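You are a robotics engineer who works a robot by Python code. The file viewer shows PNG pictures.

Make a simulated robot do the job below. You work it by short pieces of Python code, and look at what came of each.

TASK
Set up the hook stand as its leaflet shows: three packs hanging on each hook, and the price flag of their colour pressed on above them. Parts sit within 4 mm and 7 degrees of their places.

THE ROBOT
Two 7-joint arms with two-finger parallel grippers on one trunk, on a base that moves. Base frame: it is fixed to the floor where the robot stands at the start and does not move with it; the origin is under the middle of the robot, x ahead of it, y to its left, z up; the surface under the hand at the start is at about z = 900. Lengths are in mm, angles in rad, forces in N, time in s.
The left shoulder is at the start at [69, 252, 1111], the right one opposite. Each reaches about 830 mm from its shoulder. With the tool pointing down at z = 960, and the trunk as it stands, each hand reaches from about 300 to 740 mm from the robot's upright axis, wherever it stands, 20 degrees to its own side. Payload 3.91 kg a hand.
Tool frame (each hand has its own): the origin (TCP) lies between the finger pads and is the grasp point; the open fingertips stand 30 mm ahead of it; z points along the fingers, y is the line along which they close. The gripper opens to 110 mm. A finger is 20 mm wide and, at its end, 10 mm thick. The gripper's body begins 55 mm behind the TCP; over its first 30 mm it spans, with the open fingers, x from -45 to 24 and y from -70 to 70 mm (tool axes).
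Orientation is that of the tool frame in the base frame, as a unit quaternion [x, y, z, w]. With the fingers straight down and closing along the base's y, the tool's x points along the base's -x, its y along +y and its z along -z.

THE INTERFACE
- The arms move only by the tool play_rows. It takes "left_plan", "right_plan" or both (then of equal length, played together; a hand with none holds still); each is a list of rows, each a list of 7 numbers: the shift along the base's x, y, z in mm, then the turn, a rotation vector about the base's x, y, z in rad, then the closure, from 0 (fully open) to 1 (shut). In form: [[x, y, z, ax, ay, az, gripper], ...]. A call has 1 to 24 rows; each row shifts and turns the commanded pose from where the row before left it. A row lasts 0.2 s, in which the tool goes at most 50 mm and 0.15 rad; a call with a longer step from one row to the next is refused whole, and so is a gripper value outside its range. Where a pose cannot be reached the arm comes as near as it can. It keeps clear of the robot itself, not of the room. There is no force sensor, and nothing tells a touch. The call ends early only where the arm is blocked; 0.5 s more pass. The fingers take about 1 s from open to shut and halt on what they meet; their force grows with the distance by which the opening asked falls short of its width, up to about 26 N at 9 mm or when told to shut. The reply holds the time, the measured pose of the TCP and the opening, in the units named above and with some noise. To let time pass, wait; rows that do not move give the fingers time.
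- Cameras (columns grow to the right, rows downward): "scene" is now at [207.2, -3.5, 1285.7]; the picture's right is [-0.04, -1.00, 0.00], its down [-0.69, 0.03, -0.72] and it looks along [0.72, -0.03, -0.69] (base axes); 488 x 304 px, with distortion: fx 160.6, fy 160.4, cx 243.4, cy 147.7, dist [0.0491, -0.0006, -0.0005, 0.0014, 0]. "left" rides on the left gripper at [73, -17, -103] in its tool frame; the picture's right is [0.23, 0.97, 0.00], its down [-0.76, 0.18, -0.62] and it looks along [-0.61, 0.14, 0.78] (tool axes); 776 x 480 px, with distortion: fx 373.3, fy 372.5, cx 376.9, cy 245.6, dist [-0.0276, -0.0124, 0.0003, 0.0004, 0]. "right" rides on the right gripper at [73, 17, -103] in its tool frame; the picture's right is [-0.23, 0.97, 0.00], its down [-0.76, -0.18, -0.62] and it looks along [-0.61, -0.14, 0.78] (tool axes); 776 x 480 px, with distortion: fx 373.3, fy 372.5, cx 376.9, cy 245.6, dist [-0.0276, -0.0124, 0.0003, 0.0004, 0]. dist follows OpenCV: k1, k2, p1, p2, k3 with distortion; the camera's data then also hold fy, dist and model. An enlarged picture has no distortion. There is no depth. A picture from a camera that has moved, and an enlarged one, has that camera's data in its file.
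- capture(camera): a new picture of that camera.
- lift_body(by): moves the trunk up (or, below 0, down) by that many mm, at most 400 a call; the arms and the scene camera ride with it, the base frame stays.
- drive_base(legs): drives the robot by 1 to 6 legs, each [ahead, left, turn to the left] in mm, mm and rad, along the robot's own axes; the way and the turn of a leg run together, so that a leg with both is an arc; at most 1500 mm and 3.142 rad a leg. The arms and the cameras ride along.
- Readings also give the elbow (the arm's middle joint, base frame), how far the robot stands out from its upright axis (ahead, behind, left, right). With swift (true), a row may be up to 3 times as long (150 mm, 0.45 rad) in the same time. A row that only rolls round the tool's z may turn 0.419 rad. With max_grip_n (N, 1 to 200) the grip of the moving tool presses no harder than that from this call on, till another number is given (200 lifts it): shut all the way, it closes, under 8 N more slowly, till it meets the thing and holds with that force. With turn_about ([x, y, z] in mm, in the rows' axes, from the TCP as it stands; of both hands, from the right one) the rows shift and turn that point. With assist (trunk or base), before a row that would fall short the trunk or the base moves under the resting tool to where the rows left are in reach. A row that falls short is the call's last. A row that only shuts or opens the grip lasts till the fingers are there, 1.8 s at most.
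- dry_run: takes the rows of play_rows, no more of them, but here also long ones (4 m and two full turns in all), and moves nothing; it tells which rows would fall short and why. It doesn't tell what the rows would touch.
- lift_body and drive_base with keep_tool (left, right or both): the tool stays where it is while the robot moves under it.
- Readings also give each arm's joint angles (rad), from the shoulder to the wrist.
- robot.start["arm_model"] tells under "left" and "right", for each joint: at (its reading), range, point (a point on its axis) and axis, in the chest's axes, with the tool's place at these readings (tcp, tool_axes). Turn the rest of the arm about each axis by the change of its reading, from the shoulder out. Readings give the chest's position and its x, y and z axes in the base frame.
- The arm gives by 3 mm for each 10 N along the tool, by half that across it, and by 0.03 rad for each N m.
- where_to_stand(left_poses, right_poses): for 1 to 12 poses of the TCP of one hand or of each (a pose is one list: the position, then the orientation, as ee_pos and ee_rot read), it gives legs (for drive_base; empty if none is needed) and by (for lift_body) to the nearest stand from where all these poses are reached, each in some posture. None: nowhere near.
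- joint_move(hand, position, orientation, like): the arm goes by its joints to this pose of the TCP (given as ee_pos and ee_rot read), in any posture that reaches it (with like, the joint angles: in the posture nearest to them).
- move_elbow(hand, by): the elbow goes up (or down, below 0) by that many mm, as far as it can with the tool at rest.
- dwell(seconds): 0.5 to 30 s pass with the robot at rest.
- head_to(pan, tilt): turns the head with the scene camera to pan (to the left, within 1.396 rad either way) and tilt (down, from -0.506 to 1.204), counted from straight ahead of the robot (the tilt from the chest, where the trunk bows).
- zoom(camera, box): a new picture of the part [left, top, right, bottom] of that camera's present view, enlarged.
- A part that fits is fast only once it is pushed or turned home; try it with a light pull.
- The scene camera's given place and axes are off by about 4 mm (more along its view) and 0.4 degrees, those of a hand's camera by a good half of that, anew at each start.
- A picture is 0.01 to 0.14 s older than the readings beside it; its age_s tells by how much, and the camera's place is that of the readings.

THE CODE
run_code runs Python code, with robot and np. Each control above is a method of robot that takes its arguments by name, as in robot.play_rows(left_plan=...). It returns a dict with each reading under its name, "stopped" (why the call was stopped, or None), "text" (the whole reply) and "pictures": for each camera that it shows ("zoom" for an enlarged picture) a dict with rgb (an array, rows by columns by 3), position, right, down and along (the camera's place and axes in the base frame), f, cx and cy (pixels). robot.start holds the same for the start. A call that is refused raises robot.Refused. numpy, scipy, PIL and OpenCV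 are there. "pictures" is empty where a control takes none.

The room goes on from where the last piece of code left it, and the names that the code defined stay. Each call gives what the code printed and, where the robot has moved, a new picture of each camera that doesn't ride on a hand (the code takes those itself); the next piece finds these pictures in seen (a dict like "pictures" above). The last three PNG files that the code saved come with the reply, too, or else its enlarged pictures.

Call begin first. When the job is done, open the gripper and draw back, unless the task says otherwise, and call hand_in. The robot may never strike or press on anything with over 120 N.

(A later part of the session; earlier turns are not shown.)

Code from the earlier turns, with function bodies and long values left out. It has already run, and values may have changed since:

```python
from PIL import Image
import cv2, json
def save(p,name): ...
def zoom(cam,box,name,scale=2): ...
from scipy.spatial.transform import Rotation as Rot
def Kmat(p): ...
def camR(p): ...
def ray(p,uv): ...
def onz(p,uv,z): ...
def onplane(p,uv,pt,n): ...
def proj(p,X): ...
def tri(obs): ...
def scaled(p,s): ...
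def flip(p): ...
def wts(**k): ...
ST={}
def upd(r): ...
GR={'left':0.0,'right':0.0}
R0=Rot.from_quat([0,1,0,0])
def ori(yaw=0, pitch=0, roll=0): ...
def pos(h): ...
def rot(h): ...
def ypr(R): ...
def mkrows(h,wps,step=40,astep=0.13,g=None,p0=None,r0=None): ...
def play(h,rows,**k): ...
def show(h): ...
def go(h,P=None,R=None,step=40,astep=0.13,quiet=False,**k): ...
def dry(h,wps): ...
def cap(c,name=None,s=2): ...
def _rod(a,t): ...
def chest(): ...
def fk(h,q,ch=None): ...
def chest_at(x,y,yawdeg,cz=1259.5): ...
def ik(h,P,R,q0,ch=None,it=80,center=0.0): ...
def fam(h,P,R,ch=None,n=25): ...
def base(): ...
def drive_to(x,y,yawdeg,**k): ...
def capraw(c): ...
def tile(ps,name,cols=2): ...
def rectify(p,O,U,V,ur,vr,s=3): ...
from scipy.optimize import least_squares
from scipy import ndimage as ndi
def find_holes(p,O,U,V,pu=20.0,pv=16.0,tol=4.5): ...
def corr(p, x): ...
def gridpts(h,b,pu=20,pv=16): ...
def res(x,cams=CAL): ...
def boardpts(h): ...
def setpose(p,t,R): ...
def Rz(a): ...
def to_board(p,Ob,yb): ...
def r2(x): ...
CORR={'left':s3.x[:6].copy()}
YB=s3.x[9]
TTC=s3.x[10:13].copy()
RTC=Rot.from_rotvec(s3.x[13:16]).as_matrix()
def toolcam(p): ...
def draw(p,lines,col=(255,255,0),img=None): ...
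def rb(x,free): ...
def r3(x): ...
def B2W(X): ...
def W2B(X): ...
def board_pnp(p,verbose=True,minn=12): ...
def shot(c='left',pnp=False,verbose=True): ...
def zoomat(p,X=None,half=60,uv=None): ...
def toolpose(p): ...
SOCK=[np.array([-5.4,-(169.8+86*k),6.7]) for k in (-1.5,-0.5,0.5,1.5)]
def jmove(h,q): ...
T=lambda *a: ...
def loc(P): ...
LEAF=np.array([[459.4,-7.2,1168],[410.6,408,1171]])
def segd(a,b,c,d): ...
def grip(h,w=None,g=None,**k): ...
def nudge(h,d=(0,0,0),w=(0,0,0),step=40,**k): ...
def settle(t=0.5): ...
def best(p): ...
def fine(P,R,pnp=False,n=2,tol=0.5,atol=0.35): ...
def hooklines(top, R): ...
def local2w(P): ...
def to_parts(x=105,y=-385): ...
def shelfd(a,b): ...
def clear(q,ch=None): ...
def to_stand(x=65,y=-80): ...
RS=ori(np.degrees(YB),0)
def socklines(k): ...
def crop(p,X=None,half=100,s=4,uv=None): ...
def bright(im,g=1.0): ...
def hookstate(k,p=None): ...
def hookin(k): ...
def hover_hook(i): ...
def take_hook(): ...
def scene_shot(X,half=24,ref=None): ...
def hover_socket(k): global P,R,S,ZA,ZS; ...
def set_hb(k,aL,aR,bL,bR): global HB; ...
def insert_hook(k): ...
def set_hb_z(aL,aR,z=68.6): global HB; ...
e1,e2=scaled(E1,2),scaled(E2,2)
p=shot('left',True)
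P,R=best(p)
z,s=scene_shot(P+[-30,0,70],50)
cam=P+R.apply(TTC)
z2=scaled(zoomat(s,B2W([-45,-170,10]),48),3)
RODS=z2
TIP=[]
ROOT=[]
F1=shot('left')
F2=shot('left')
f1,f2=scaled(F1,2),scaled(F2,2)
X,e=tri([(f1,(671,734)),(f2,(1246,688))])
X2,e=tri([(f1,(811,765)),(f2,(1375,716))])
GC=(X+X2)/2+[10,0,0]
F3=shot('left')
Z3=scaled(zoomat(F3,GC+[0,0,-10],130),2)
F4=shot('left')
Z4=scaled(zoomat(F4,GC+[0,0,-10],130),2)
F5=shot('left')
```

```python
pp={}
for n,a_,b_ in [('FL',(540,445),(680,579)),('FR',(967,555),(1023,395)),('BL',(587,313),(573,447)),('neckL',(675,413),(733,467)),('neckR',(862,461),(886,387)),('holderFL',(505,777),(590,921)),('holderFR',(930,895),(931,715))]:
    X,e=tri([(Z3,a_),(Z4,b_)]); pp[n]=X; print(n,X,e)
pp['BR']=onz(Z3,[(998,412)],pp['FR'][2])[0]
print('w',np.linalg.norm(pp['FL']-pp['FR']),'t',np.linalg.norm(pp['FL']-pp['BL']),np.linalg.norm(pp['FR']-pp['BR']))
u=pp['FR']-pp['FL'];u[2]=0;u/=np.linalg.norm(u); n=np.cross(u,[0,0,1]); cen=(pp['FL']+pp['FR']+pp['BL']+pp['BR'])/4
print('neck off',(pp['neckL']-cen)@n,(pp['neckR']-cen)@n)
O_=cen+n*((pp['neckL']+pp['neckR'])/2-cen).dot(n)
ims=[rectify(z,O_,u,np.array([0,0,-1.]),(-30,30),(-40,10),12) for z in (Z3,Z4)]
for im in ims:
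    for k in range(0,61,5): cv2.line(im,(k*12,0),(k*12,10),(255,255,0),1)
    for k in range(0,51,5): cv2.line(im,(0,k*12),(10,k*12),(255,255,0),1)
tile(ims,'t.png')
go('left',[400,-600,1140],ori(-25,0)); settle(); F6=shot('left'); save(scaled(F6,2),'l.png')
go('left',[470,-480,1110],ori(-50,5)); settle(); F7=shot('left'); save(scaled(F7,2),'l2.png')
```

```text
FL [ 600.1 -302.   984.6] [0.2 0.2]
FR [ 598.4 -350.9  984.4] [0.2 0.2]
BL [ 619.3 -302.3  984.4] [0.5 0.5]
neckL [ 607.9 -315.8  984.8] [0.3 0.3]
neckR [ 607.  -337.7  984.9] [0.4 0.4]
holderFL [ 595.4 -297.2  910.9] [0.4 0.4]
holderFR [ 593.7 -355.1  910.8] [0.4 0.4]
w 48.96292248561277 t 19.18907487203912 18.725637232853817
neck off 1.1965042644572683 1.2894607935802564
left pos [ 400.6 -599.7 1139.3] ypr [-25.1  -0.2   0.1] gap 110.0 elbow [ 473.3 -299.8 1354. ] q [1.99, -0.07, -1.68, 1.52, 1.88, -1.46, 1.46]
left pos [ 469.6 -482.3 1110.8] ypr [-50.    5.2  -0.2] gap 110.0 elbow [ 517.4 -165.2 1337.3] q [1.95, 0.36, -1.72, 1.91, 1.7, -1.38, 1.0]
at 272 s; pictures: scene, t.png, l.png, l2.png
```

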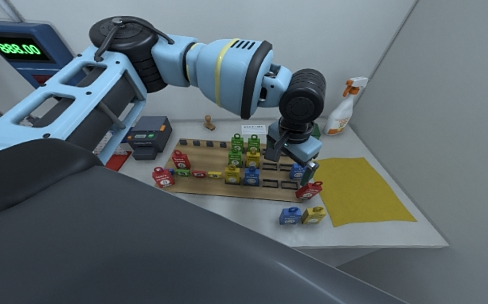

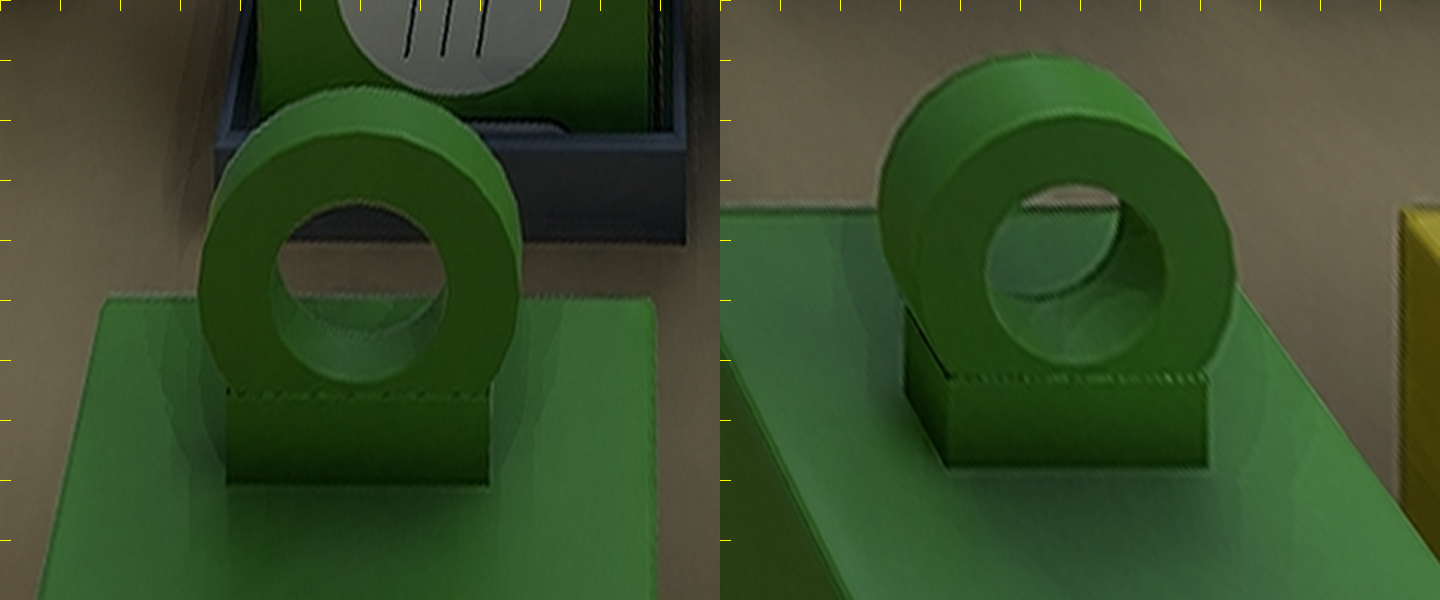

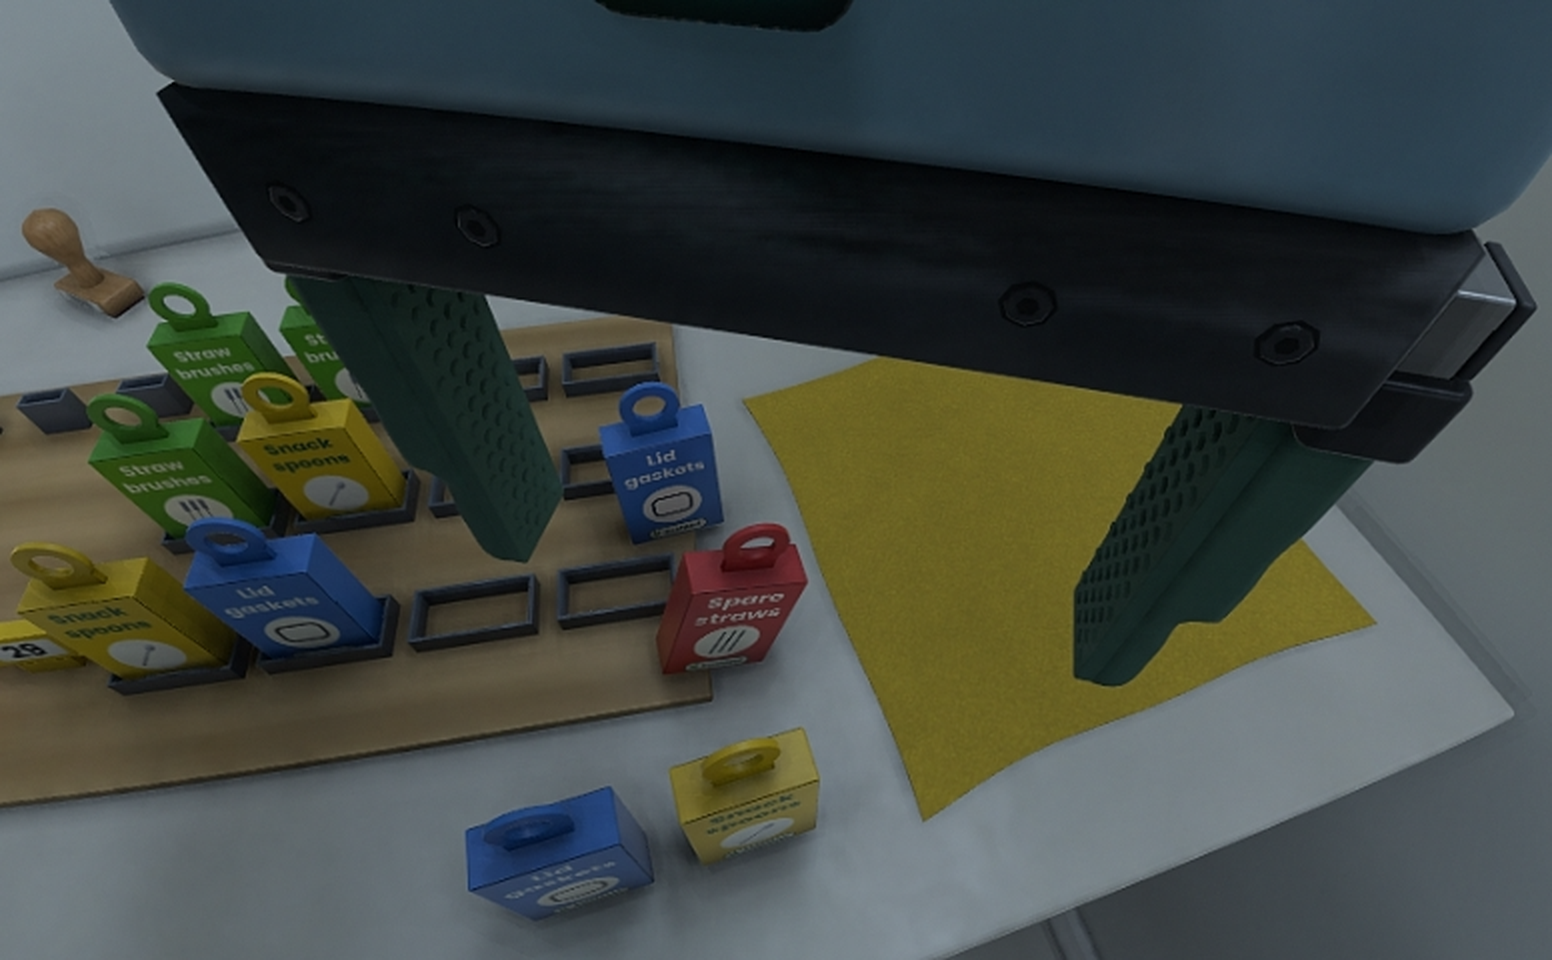

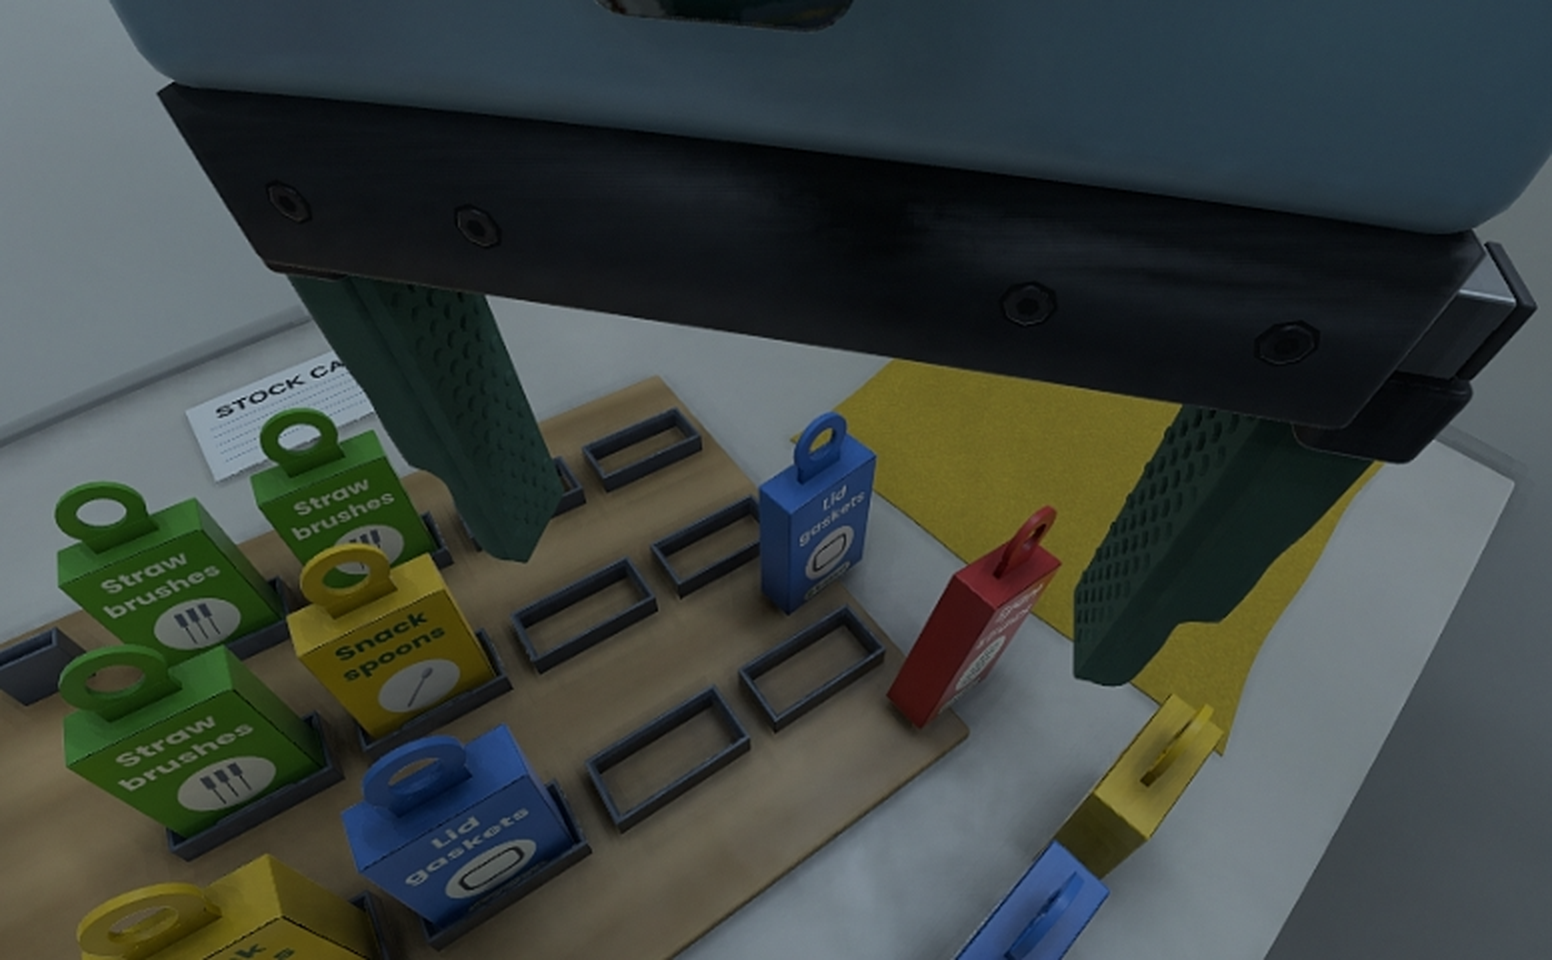

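```python
PW,PT,PH=24.5,9.5,73.6; RING=np.array([0,0,-15.7])
def corner(n): return np.array([PT*(1 if n[1]=='F' else -1),PW*(1 if n[2]=='L' else -1),0 if n[0]=='T' else PH])
def packlines(c,R):
    f=lambda L:c+R.apply(np.array(L,float)); C=lambda s:f([corner(n) for n in s.split()])
    t=np.linspace(0,2*np.pi,33)
    return [C('TFL TFR TBR TBL TFL BFL BFR TFR')]+[f(np.c_[np.full(33,1.5),r*np.cos(t),RING[2]+r*np.sin(t)]) for r in (7.5,13.5)]
f5,f6,f7=[scaled(p,2) for p in (F5,F6,F7)]
OBS={
'G1':[(Z3,dict(TFL=(540,445),TFR=(967,555),TBL=(587,313),TBR=(998,412))),(Z4,dict(TFL=(680,579),TFR=(1023,395),TBL=(573,447)))],
'G2':[(f1,dict(TFL=(738,561),TFR=(857,584),TBL=(751,524),TBR=(861,545))),(f7,dict(TFL=(58,590),TBL=(57,553),TBR=(197,499),TFR=(205,532)))],
'G3':[(f1,dict(TFL=(901,596),TFR=(1024,620),TBL=(907,560),TBR=(1024,584))),(f2,dict(TFL=(1388,566),TFR=(1498,588),TBL=(1384,533)))],
'Y1':[(f5,dict(TFL=(132,693),TFR=(240,700),TBR=(263,657))),(f6,dict(TFL=(20,610),TFR=(131,595),TBR=(148,556)))],
'Y2':[(f1,dict(TFL=(859,792),TFR=(1002,824),TBL=(868,741),TBR=(1005,774))),(f7,dict(TFL=(301,652),TBL=(289,613),TBR=(428,551),TFR=(445,587)))],
'B1':[(f5,dict(TFL=(287,706),TFR=(406,713),TBR=(424,672))),(f6,dict(TFL=(184,586),TFR=(303,569),TBR=(314,534))),(f7,dict(TFL=(356,866),TBL=(340,813),TBR=(503,725),TFR=(527,772)))],
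'B2':[(f5,dict(TFL=(736,651),TFR=(859,647),TBL=(737,609),TBR=(855,604),BFL=(747,717),BFR=(850,712))),(f6,dict(TFL=(606,455),TFR=(712,433),TBL=(599,428),TBR=(702,405),BFL=(632,543),BFR=(723,525))),(f7,dict(TFL=(790,511),TBL=(760,487),TFR=(876,455),BFL=(787,612),BBL=(763,592)))],
'R3':[(f5,dict(TFL=(803,873),TFR=(935,877),TBL=(802,813),TBR=(929,818),BBL=(748,855),BFL=(750,901))),(f6,dict(TFL=(690,594),TFR=(805,581),TBL=(683,553),BFL=(663,672),BFR=(760,660))),(f7,dict(TFL=(995,608),TBL=(955,574),TFR=(1061,560),BFL=(921,726),BBL=(888,698)))],
'B3':[(f6,dict(TFL=(470,891),TFR=(623,849),TBL=(467,830),TBR=(612,789),BFR=(653,881),BFL=(535,919))),(f7,dict(TBR=(1058,842),TFR=(1110,893)))],
'Y3':[(f6,dict(TFL=(680,824),TFR=(819,779),TBL=(670,771),TBR=(805,729),BFR=(815,826),BFL=(703,864))),(f7,dict(TFL=(1144,843),TBL=(1089,796),TBR=(1173,692)))],
'R2':[(f2,dict(TFL=(737,642),TFR=(857,662),TBL=(746,604),TBR=(860,624),BFR=(846,727),BFL=(747,706))),(f1,dict(TFL=(151,673),TFR=(251,704),TBR=(283,659),BFR=(346,763),BBR=(368,727)))],
'R1':[(f2,dict(TFL=(582,843),TFR=(720,822),TBL=(585,787),TBR=(716,768),BFR=(733,860),BFL=(622,879))),(f1,dict(TBR=(74,806),TFR=(36,859),BBR=(195,854),BFR=(182,901)))]}
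def fitpack(obs,free=False,z=None):
    p,d=obs[0]; c0=onz(p,[list(d.values())[0]],984.5)[0]
    def f(x):
        R=ori(x[3],x[4],x[5]); r=[]
        for p,d in obs:
            X=x[:3]+R.apply(np.array([corner(n) for n in d])); r+=list(((proj(p,X)-np.array(list(d.values())))*np.linalg.norm(X-p['position'],axis=1)[:,None]/p['f']).ravel())
        w=0.001 if free else 10
        return np.r_[r,w*x[4],w*x[5],0 if z is None else 3*(x[2]-z)]
    s=least_squares(f,np.r_[c0,0,0,0],loss='soft_l1'); return s.x,np.sqrt(np.mean(s.fun**2))
PK={}
for n,o in OBS.items():
    x,e=fitpack(o,free=n in('B2','R3','B3','Y3','R1','R2')); PK[n]=x; print(n,x,'rms %.2f'%e)
def allpacks(p): return draw(p,sum([packlines(x[:3],ori(*x[3:])) for x in PK.values()],[]))
Image.fromarray(allpacks(f6)).save('l.png'); Image.fromarray(allpacks(f2)).save('l2.png')
```

```text
G1 [ 608.8 -326.7  984.4   -2.1   -0.     0. ] rms 0.25
G2 [ 687.4 -329.2  983.3   -0.9    0.     0. ] rms 1.01
G3 [ 685.8 -399.5  981.2   -0.3    0.    -0. ] rms 1.15
Y1 [ 526.1 -328.8  988.2   -2.6    0.    -0. ] rms 1.54
Y2 [ 607.2 -396.5  982.5   -1.2   -0.     0. ] rms 0.63
B1 [ 526.6 -393.1  983.6   -2.1   -0.     0. ] rms 0.99
B2 [ 561.3 -565.4  984.6    5.1   -0.2    0.3] rms 0.71
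R3 [ 481.4 -594.3  982.5    4.8    1.8   16.9] rms 0.96
B3 [ 396.1 -510.4  976.4    4.     1.2    0.2] rms 0.42
Y3 [ 402.8 -579.   976.5    5.2    1.1   -0.3] rms 0.60
R2 [ 584.2 -117.8  982.6    0.8   -0.4   -0.7] rms 0.75
R1 [505.2 -80.5 982.7  22.8  -0.    0.2] rms 1.89
at 272 s; pictures: l.png, l2.png
```

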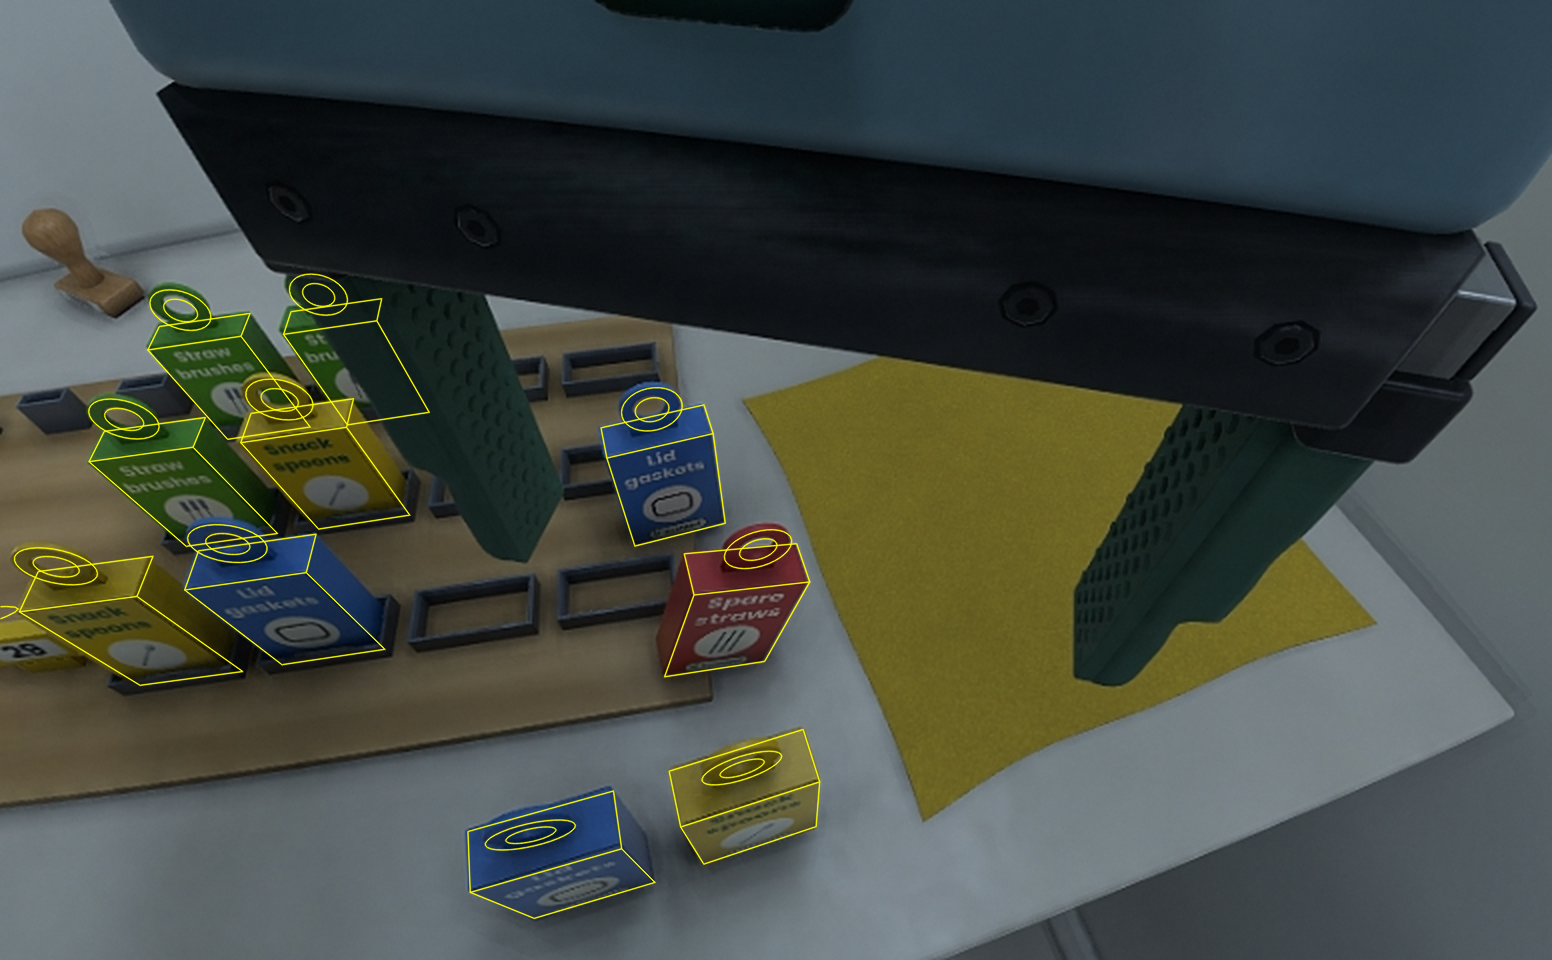

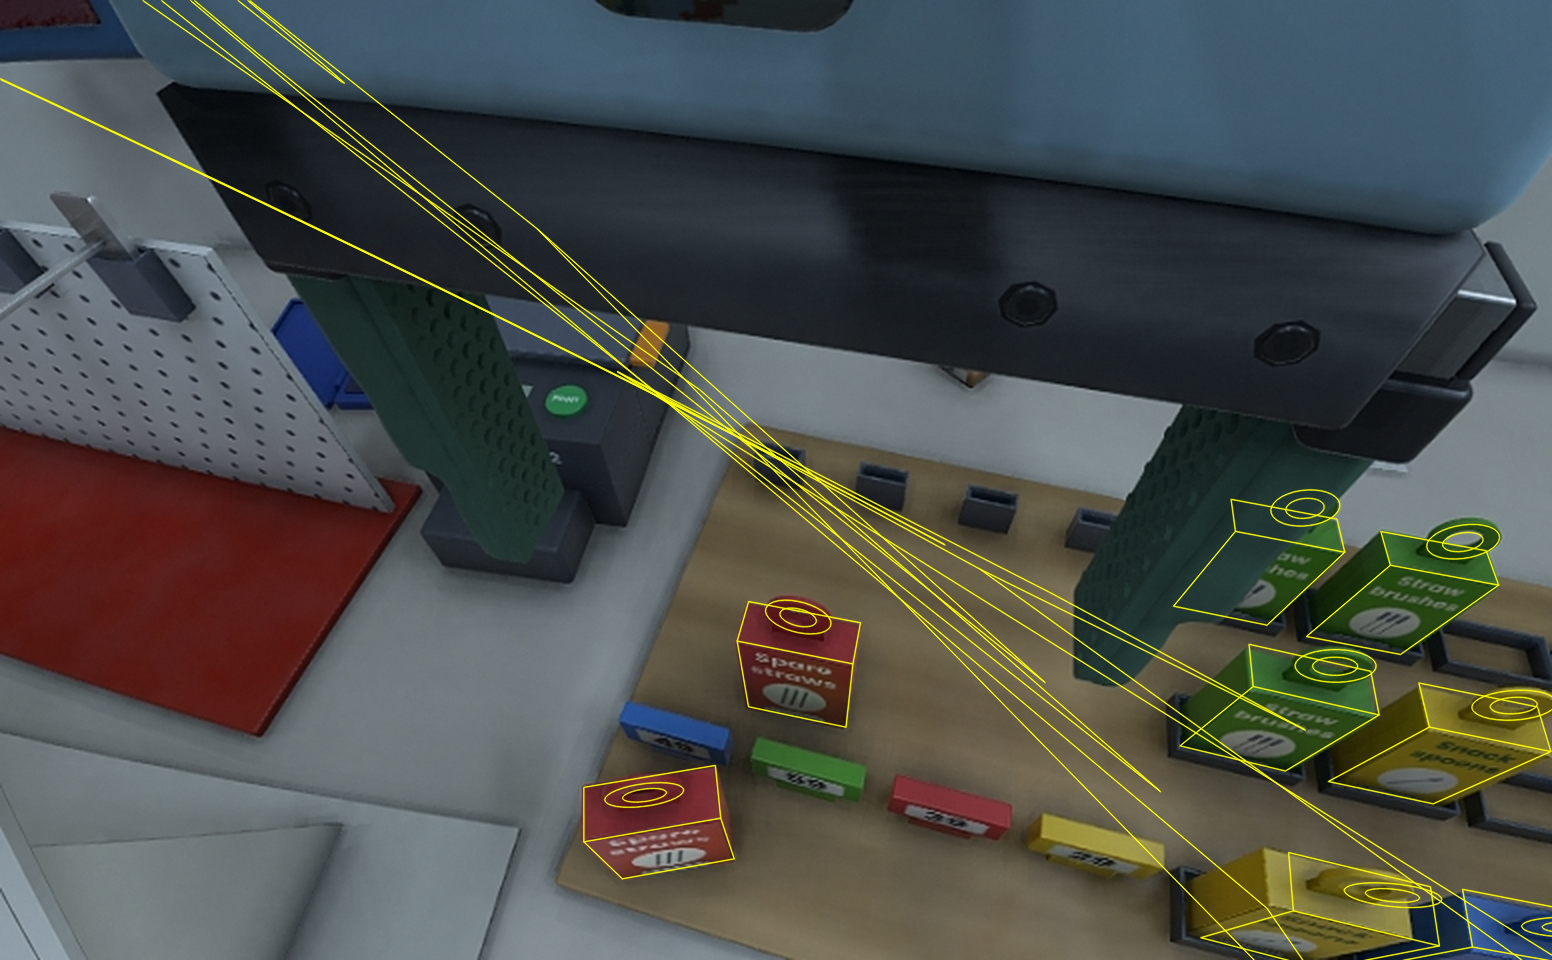

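```python
for n in OBS:
    if n not in('B2','R3','B3','Y3'): PK[n]=fitpack(OBS[n],z=984.2)[0]
for n in ('B3','Y3'): PK[n]=fitpack(OBS[n],z=976.3)[0]
PK['B2']=fitpack(OBS['B2'],z=984.2)[0]
def pack_samples(top_only=False):
    S_=[]
    def seg(a,b,ts):
        a,b=np.array(a,float),np.array(b,float)
        for t in ts: S_.append((a+(b-a)*t,(b-a)/np.linalg.norm(b-a)))
    seg(corner('TFL'),corner('TFR'),np.linspace(.08,.92,14))
    seg(corner('TBL'),corner('TBR'),[.04,.08,.12,.16,.84,.88,.92,.96])
    seg(corner('TFL'),corner('TBL'),np.linspace(.15,.85,6)); seg(corner('TFR'),corner('TBR'),np.linspace(.15,.85,6))
    seg((1.5,11,0),(1.5,-11,0),np.linspace(.1,.9,6))
    if not top_only:
        seg(corner('TFL'),corner('BFL'),np.linspace(.1,.8,8)); seg(corner('TFR'),corner('BFR'),np.linspace(.1,.8,8))
    return S_
def edgefit(views,x0,samples,free=(0,1,3),sig=(2,2,1,3,2,2),ranges=(2.5,1.5,0.8,0.5)):
    x=np.array(x0,float); X0=np.array([s[0] for s in samples]); T0=np.array([s[1] for s in samples]); free=list(free)
    ims=[ndi.gaussian_filter(np.log(p['rgb'].astype(float)+12),(1,1,0)) for p in views]
    for rg in ranges:
        R=ori(*x[3:]); X=x[:3]+R.apply(X0); data=[]
        for p,im in zip(views,ims):
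            uv=proj(p,X); t=proj(p,X+R.apply(T0))-uv; t/=np.linalg.norm(t,axis=1)[:,None]; nrm=np.c_[-t[:,1],t[:,0]]
            sc=p['f']/np.linalg.norm(X.mean(0)-p['position']); ds=np.arange(-rg*sc,rg*sc+.1,0.5)
            prof=0
            for o in (-2,0,2):
                g=uv[:,None]+o*t[:,None]+ds[None,:,None]*nrm[:,None]
                prof=prof+np.stack([ndi.map_coordinates(im[...,c],[g[...,1],g[...,0]],order=1,mode='nearest') for c in range(3)],-1)
            gr=np.linalg.norm(np.gradient(prof,axis=1),axis=2)*np.exp(-0.5*(ds/(rg*sc))**2)
            j=gr.argmax(1); w=np.minimum(gr.max(1)/np.median(gr.max(1)),1)
            data.append((p,uv+ds[j][:,None]*nrm,nrm,w/sc))
        def f(y):
            xx=x.copy(); xx[free]=y; X=xx[:3]+ori(*xx[3:]).apply(X0)
            return np.r_[np.concatenate([((proj(p,X)-m)*nr).sum(1)*w for p,m,nr,w in data])/0.2,(y-np.array(x0)[free])/np.array(sig)[free]]
        s=least_squares(f,x[free],loss='cauchy'); x[free]=s.x
    return x,np.median(np.abs(s.fun))*0.2
GOFF=np.array([3,0,-10.])
def hover_pack(n,free=(0,1,3),opening=58):
    x=PK[n]; R=ori(*x[3:]); up=-R.apply([0,0,1]); G=x[:3]+R.apply(GOFF)
    GR['left']=1-opening/110
    go('left',np.r_[(G+up*110)[:2],max(G[2]+110,1120)],R,quiet=True); go('left',G+up*50,R,quiet=True)
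    p=fine(G+up*50,R,n=1); P0,R0_=best(p); q=setpose(p,P0+R0_.apply(TTC),R0_.as_matrix()@RTC)
    z=zoomat(q,x[:3]+[0,0,-5],140); x2,e=edgefit([z],x,pack_samples(),free)
    with np.printoptions(precision=2): print(n,'fit',x2,'change',x2-x,'res %.2f'%e)
    PK[n]=x2; R2=ori(*x2[3:]); G2=x2[:3]+R2.apply(GOFF)
    Image.fromarray(draw(z,packlines(x2[:3],R2))).save('z1.png'); show('left')
    return G2-up*0-P0,(R2*R0_.inv()).as_rotvec(),-R2.apply([0,0,1])
HV=hover_pack('G1')
```

```text
fine: err [-0.04  1.51  0.57] ang [ 0.16 -0.12 -0.08] pnp None clear {'upper': 133, 'fore': 142, 'cam': 341, 'shelf': 578}
G1 fit [ 608.98 -325.77  984.22   -1.88   -0.      0.  ] change [0.11 0.97 0.   0.24 0.   0.  ] res 0.05
left pos [ 606.5 -325.  1043.9] ypr [-2.2  0.1  0.2] gap 58.3 elbow [ 506.3  -39.4 1298.7] q [1.87, 0.75, -1.88, 1.78, 1.66, -1.36, 1.31]
at 277 s; pictures: scene, z1.png
```

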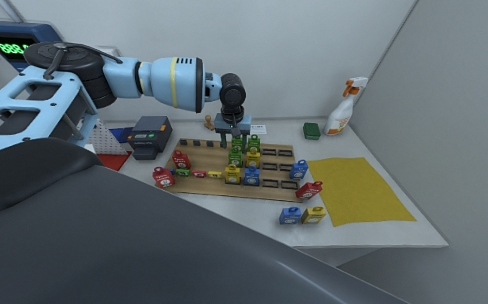

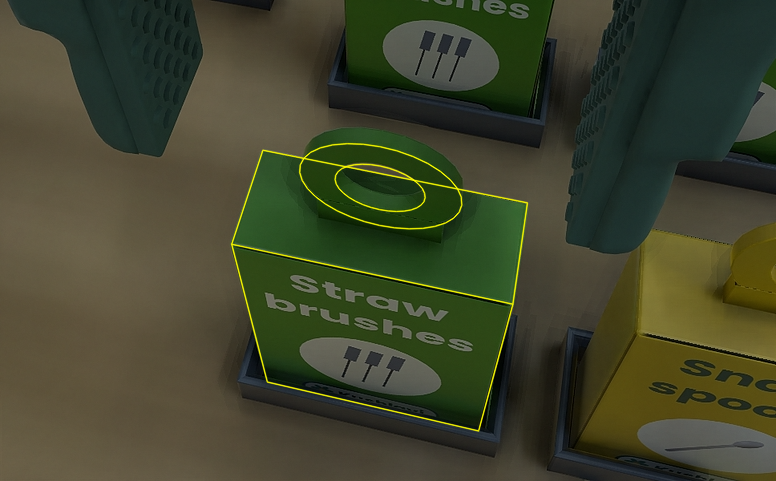

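```python
GOFF=np.array([3,-0.65,-10.])
def hand_samples():
    S_=[]
    def seg(a,b,ts):
        a,b=np.array(a,float),np.array(b,float)
        for t in ts: S_.append((a+(b-a)*t,(b-a)/np.linalg.norm(b-a)))
    seg(corner('TFL'),corner('TFR'),np.linspace(.12,.88,14))
    seg(corner('TBL'),corner('TBR'),[.08,.11,.14,.86,.89,.92])
    seg((1.5,11,0),(1.5,-11,0),np.linspace(.1,.9,6))
    seg(corner('TFL'),corner('BFL'),np.linspace(.5,.95,8)); seg(corner('TFR'),corner('BFR'),np.linspace(.5,.95,8))
    seg(corner('BFL'),corner('BFR'),np.linspace(.08,.92,10))
    for t in np.linspace(0,2*np.pi,20,endpoint=False):
        S_.append((np.array([1.5,7.5*np.cos(t),RING[2]+7.5*np.sin(t)]),np.array([0,-np.sin(t),np.cos(t)])))
    return S_
def inhand(p=None,name='z2.png'):
    global PIH
    p=shot('left') if p is None else p
    q=setpose(p,R0.apply(TTC),R0.as_matrix()@RTC)   # virtual: TCP at the origin, pointing down
    z=zoomat(q,R0.apply([0,0,25]),170); x0=np.r_[R0.apply(-GOFF),0,0,0]
    x,e=edgefit([z],x0,hand_samples(),(0,1,2,3,4,5),sig=(1.5,.5,1,1,2,1))
    with np.printoptions(precision=2): print('in hand',x,'change',x-x0,'res %.2f'%e)
    PIH=(R0.inv().apply(x[:3]),R0.inv()*ori(*x[3:]))
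    im=draw(z,packlines(x[:3],ori(*x[3:]))); 
    if name: Image.fromarray(im).save(name)
    return im
def take_pack(HV):
    d,w,up=HV
    nudge('left',d+up*48,w); nudge('left',-up*48,step=12); settle(); print('clear',clear(ST['left_joint angles']))
    grip('left',g=1,max_grip_n=16); print('gap',ST['left_finger_gap'])
    nudge('left',[0,0,20],step=7); nudge('left',[0,0,100],step=30); settle(); show('left'); return inhand()
_=take_pack((HV[0]+[0,-0.65,0],HV[1],HV[2]))
```

```text
clear {'upper': 119, 'fore': 127, 'cam': 349, 'shelf': 586}
gap 48.4
left pos [ 606.3 -327.5 1114.6] ypr [-1.7 -0.2  0.1] gap 48.4 elbow [ 505.1  -36.2 1326. ] q [1.96, 0.75, -1.81, 1.76, 1.76, -1.49, 1.29]
in hand [  2.74   0.32 -11.01  -0.39  -0.03  -0.16] change [-0.26 -0.33 -1.01 -0.39 -0.03 -0.16] res 0.05
at 283 s; pictures: scene, z2.png
```

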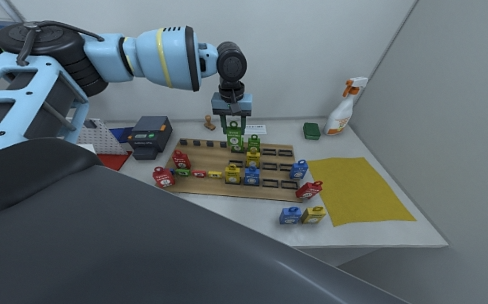

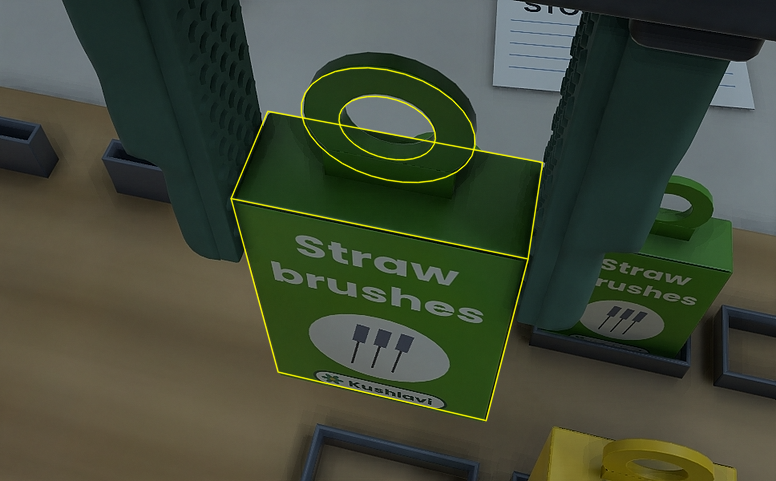

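```python
RPK=ori(np.degrees(YB),0)
for k in range(4): ROOT[k]=np.array([-7.8,SOCK[k][1],12.5])
def rod(k,X): t=(X-ROOT[k][0])/(TIP[k][0]-ROOT[k][0]); return ROOT[k]+(TIP[k]-ROOT[k])*t
def tool_for_ring(Xb):
    R=RPK*PIH[1].inv(); c=B2W(Xb)-RPK.apply(RING); return c-R.apply(PIH[0]),R
def ringstate(k,p=None):
    p=shot('left',True,False) if p is None else p; P,R=best(p); c=P+R.apply(PIH[0]); Rp=R*PIH[1]; r=W2B(c+Rp.apply(RING))
    with np.printoptions(precision=2): print('ring X %.1f'%r[0],'off rod',(r-rod(k,r[0]))[1:],'ypr',ypr(Rp),'pnp',p['pnp'],clear(ST['left_joint angles']))
    return p,r,c,Rp
def approach_rod(k):
    G,R=tool_for_ring(rod(k,-80)+[-17,0,0])
    go('left',[G[0]+15,min(G[1],380),1235],R,quiet=True); go('left',[G[0],G[1],1225],R,quiet=True); print(clear(ST['left_joint angles']))
    go('left',G+[0,0,50],R,quiet=True,step=25); cl=clear(ST['left_joint angles']); print(cl)
    if min(cl['upper'],cl['fore'])<118: upd(robot.move_elbow(hand='left',by=30)); print('elbow up',clear(ST['left_joint angles']))
    go('left',G,R,quiet=True,step=15)
    G,R=tool_for_ring(rod(k,-80)+[-9,0,0]); p=fine(G,R,pnp=True); p,r,c,Rp=ringstate(k,p)
    L=packlines(c,Rp)+[B2W([ROOT[k],TIP[k]])]
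    z=zoomat(p,B2W(r),110); zs,s=scene_shot(B2W(r+[10,0,-10]),30); zs=crop(zs,B2W(r+[10,0,-10]),(388,240),1)
    tile([draw(z,L)[:480],draw(zs,L)],'t.png')
to_stand(); approach_rod(3)
```

```text
base [ 66.5 -81.6] yaw -19.6 t 288.7 out [473.0, 280.0, 603.0, 474.0]
left pos [ 624.6  221.3 1289.9] ypr [-0.2  0.2  0.1] gap 48.4 elbow [ 387.3  375.4 1353.8] q [2.31, 1.11, -1.76, 1.43, 1.79, -1.96, 0.68]
{'upper': 157, 'fore': 157, 'cam': 163, 'shelf': 213}
{'upper': 137, 'fore': 134, 'cam': 92, 'shelf': 212}
fine: err [-0.05 -0.33  0.17] ang [-0.06  0.21 -0.04] pnp True clear {'upper': 130, 'fore': 117, 'cam': 50, 'shelf': 213}
ring X -89.0 off rod [-0.22 -0.59] ypr [-0.12 -0.21 -0.06] pnp True {'upper': 130, 'fore': 117, 'cam': 50, 'shelf': 213}
at 296 s; pictures: scene, t.png
```

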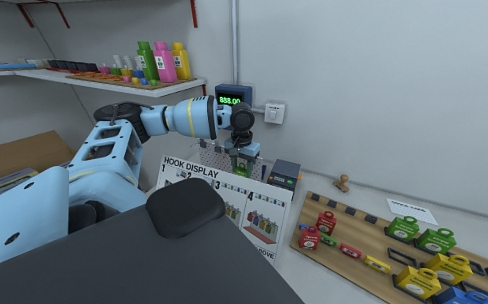

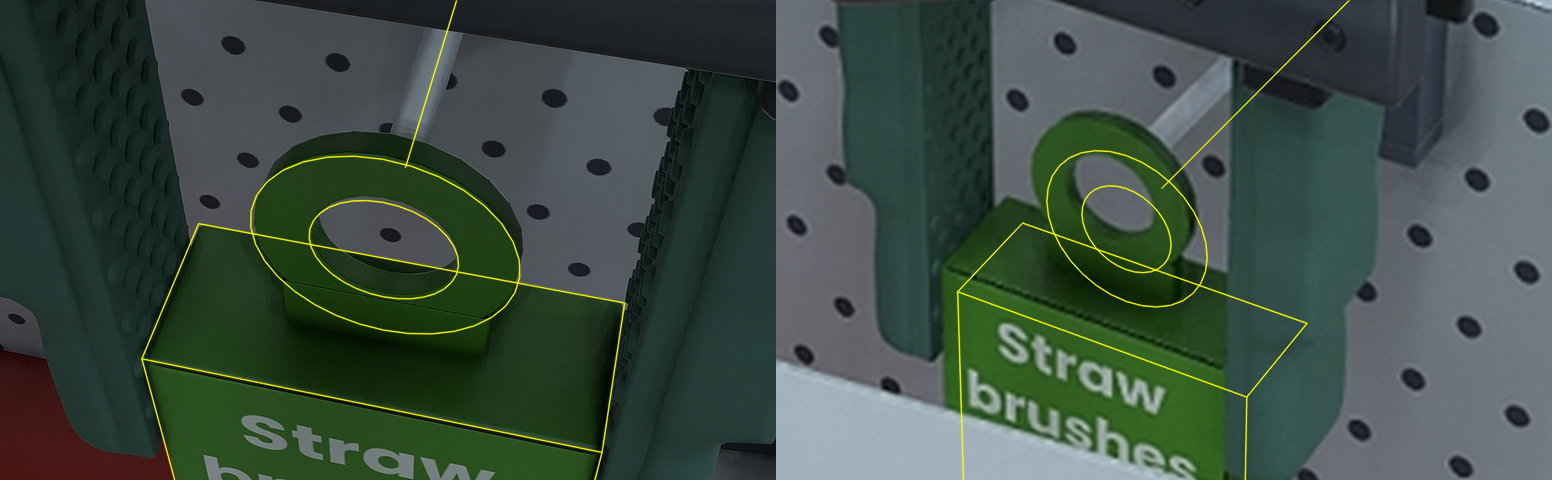

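```python
XT=[-28.4,-48.6,-68.8]
def slide_to(k,X,dz=0,step=6,p=None):
    p=shot('left',True,False) if p is None else p; P,R=best(p); G,R2=tool_for_ring(rod(k,X)+[0,0,dz])
    nudge('left',G-P,step=step); settle(); return ringstate(k)
def ringpic(k,p,r,c,Rp,half=110): return draw(zoomat(p,B2W(r),half),packlines(c,Rp)+[B2W([ROOT[k],TIP[k]])])[:480]
p,r,c,Rp=slide_to(3,-72,step=4); im1=ringpic(3,p,r,c,Rp)
Image.fromarray(im1).save('t.png')
```

```text
ring X -71.7 off rod [0.32 0.16] ypr [-0.12 -0.21 -0.04] pnp True {'upper': 128, 'fore': 118, 'cam': 62, 'shelf': 210}
at 297 s; pictures: scene, t.png
```

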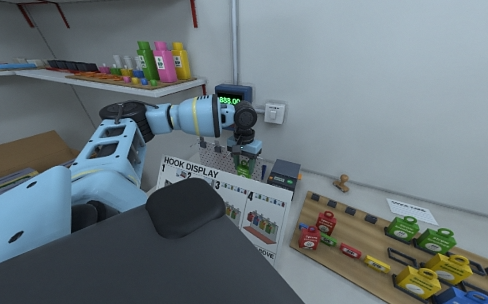

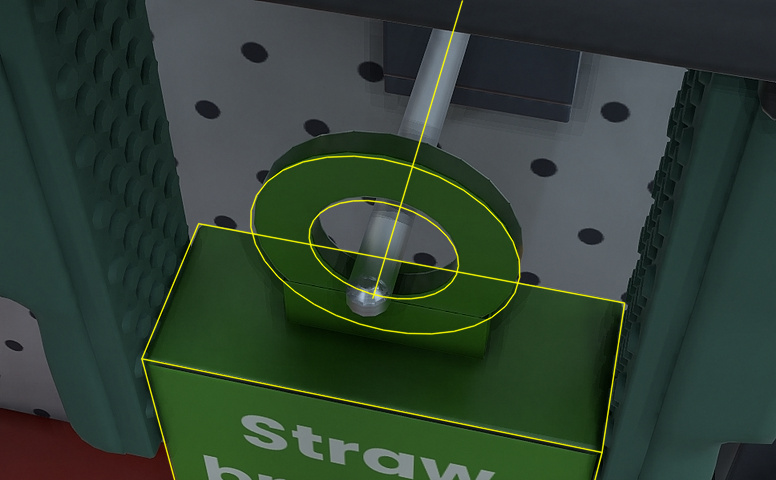

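```python
TIP[3][1]+=0.5
def release_pack(k,X):
    p,r,c,Rp=slide_to(k,X,step=8); p,r,c,Rp=slide_to(k,X,-4.7,p=p)
    if abs(r[0]-X)>0.6 or abs((r-rod(k,r[0]))[2]+4.7)>0.7: p,r,c,Rp=slide_to(k,X,-4.7,p=p)
    grip('left',58); settle(1.0); p2=shot('left',True,False)
    x0=np.r_[c+[0,0,-0.7],ypr(Rp)]; z=zoomat(p2,c+[0,0,-10],170)
    x,e=edgefit([z],x0,hand_samples(),(0,1,2,3,4,5),sig=(2,1,0.7,3,3,3))
    with np.printoptions(precision=2): print('hangs: ring',W2B(x[:3]+ori(*x[3:]).apply(RING))-[0,SOCK[k][1],0],'body centre X %.1f'%W2B(x[:3]+ori(*x[3:]).apply([0,0,PH/2]))[0],'ypr',x[3:],'res %.2f'%e)
    Image.fromarray(draw(z,packlines(x[:3],ori(*x[3:])))).save('z1.png')
    nudge('left',[0,0,30],step=10); nudge('left',[0,0,70],step=35); settle(); return x
HUNG={}
HUNG[3,0]=release_pack(3,XT[0])
go('left',[575,185,1200],RS); settle(3); p=shot('left',True); z=zoomat(p,B2W([-40,SOCK[3][1],0]),130)
x=HUNG[3,0]; Image.fromarray(draw(z,packlines(x[:3],ori(*x[3:])))).save('z2.png')
```

```text
ring X -28.2 off rod [ 0.51 -0.04] ypr [-0.13 -0.2  -0.06] pnp True {'upper': 128, 'fore': 123, 'cam': 99, 'shelf': 206}
ring X -28.3 off rod [ 0.35 -5.09] ypr [-0.14 -0.22 -0.07] pnp True {'upper': 126, 'fore': 121, 'cam': 98, 'shelf': 205}
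hangs: ring [-28.9   -0.39   9.27] body centre X -29.4 ypr [-0.21 -0.54  0.17] res 0.03
left pos [ 575.5  186.7 1200.5] ypr [0.2 0.  0.1] gap 58.4 elbow [ 369.6  401.4 1318.8] q [2.24, 1.25, -1.82, 1.81, 1.8, -1.78, 0.92]
pnp n 94 shift [ 0.49  0.15 -0.75] rms 0.11
at 308 s; pictures: scene, z1.png, z2.png
```

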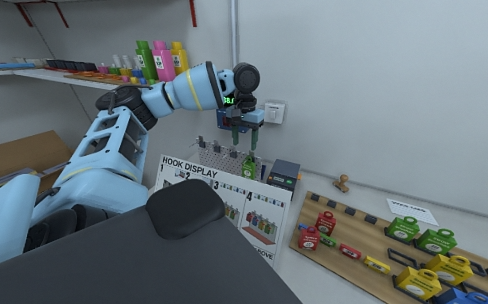

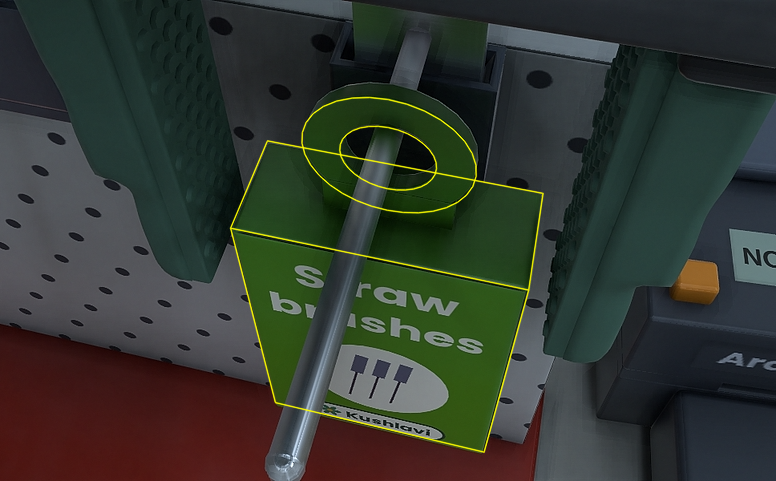

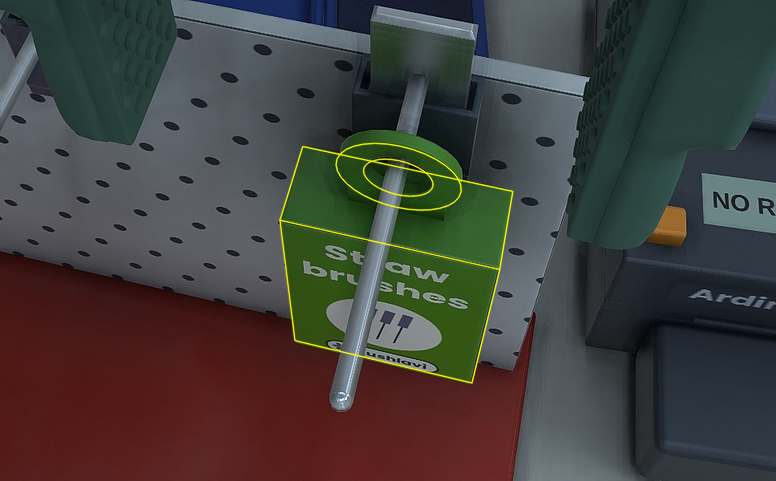

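```python
go('left',[600,230,1260],RS,quiet=True); settle()
raw=capraw('scene'); raw['cam']='scene'
zs=zoomat(raw,B2W([0,-170,-30]),56); q,ok=board_pnp(zs)
Rr=camR(raw); CORR['scene']=np.r_[Rr.T@(q['position']-raw['position']),Rot.from_matrix(Rr.T@camR(q)).as_rotvec()*1000]; print(CORR['scene'])
z,s=scene_shot(B2W([-50,-190,0]),44)
Image.fromarray(draw(z,[[B2W(t)] for t in TIP]+[[B2W([-79.6,SOCK[3][1]-.5,16.4])]])).save('z1.png')
```

```text
pnp n 91 shift [ 1.36 -0.35 -1.86] rms 0.12
[ 1.   1.1  1.8 -6.7  3.6  1.7]
at 309 s; pictures: scene, z1.png
```

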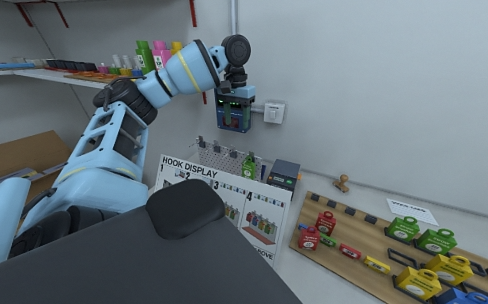

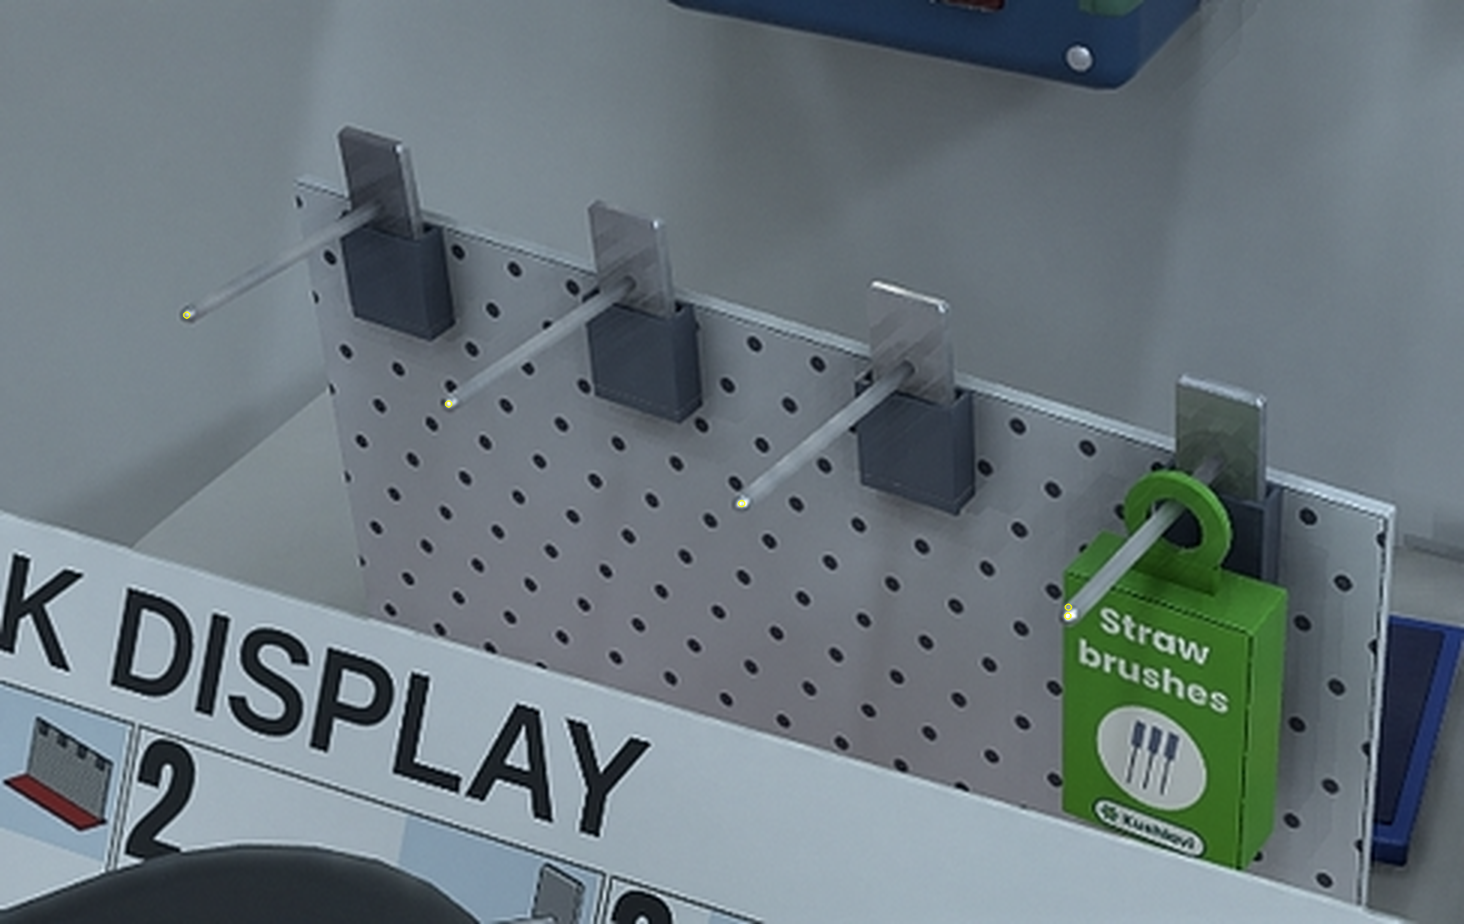

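```python
TIP[3]=np.array([-79.6,SOCK[3][1]-0.3,16.4])
to_parts(); HV=hover_pack('Y1')
```

```text
base [ 104.9 -380.6] yaw -19.9 t 314.3 out [473.0, 280.0, 603.0, 474.0]
left pos [ 664.   -81.9 1290. ] ypr [-0.5  0.2  0.1] gap 58.4 elbow [ 426.4   74.9 1351.7] q [2.34, 1.11, -1.77, 1.43, 1.79, -1.97, 0.67]
fine: err [ 0.44  0.16 -0.02] ang [ 0.03  0.07 -0.15] pnp None clear {'upper': 134, 'fore': 143, 'cam': 333, 'shelf': 564}
Y1 fit [ 529.21 -322.92  984.29   -2.06    0.     -0.01] change [0.87 2.3  0.   0.85 0.   0.  ] res 0.08
left pos [ 526.1 -325.8 1044.7] ypr [-3.1 -0.1  0.1] gap 58.4 elbow [ 502.7  -28.7 1302.8] q [1.94, 0.8, -1.92, 2.08, 1.62, -1.34, 1.54]
at 320 s; pictures: scene, z1.png
```

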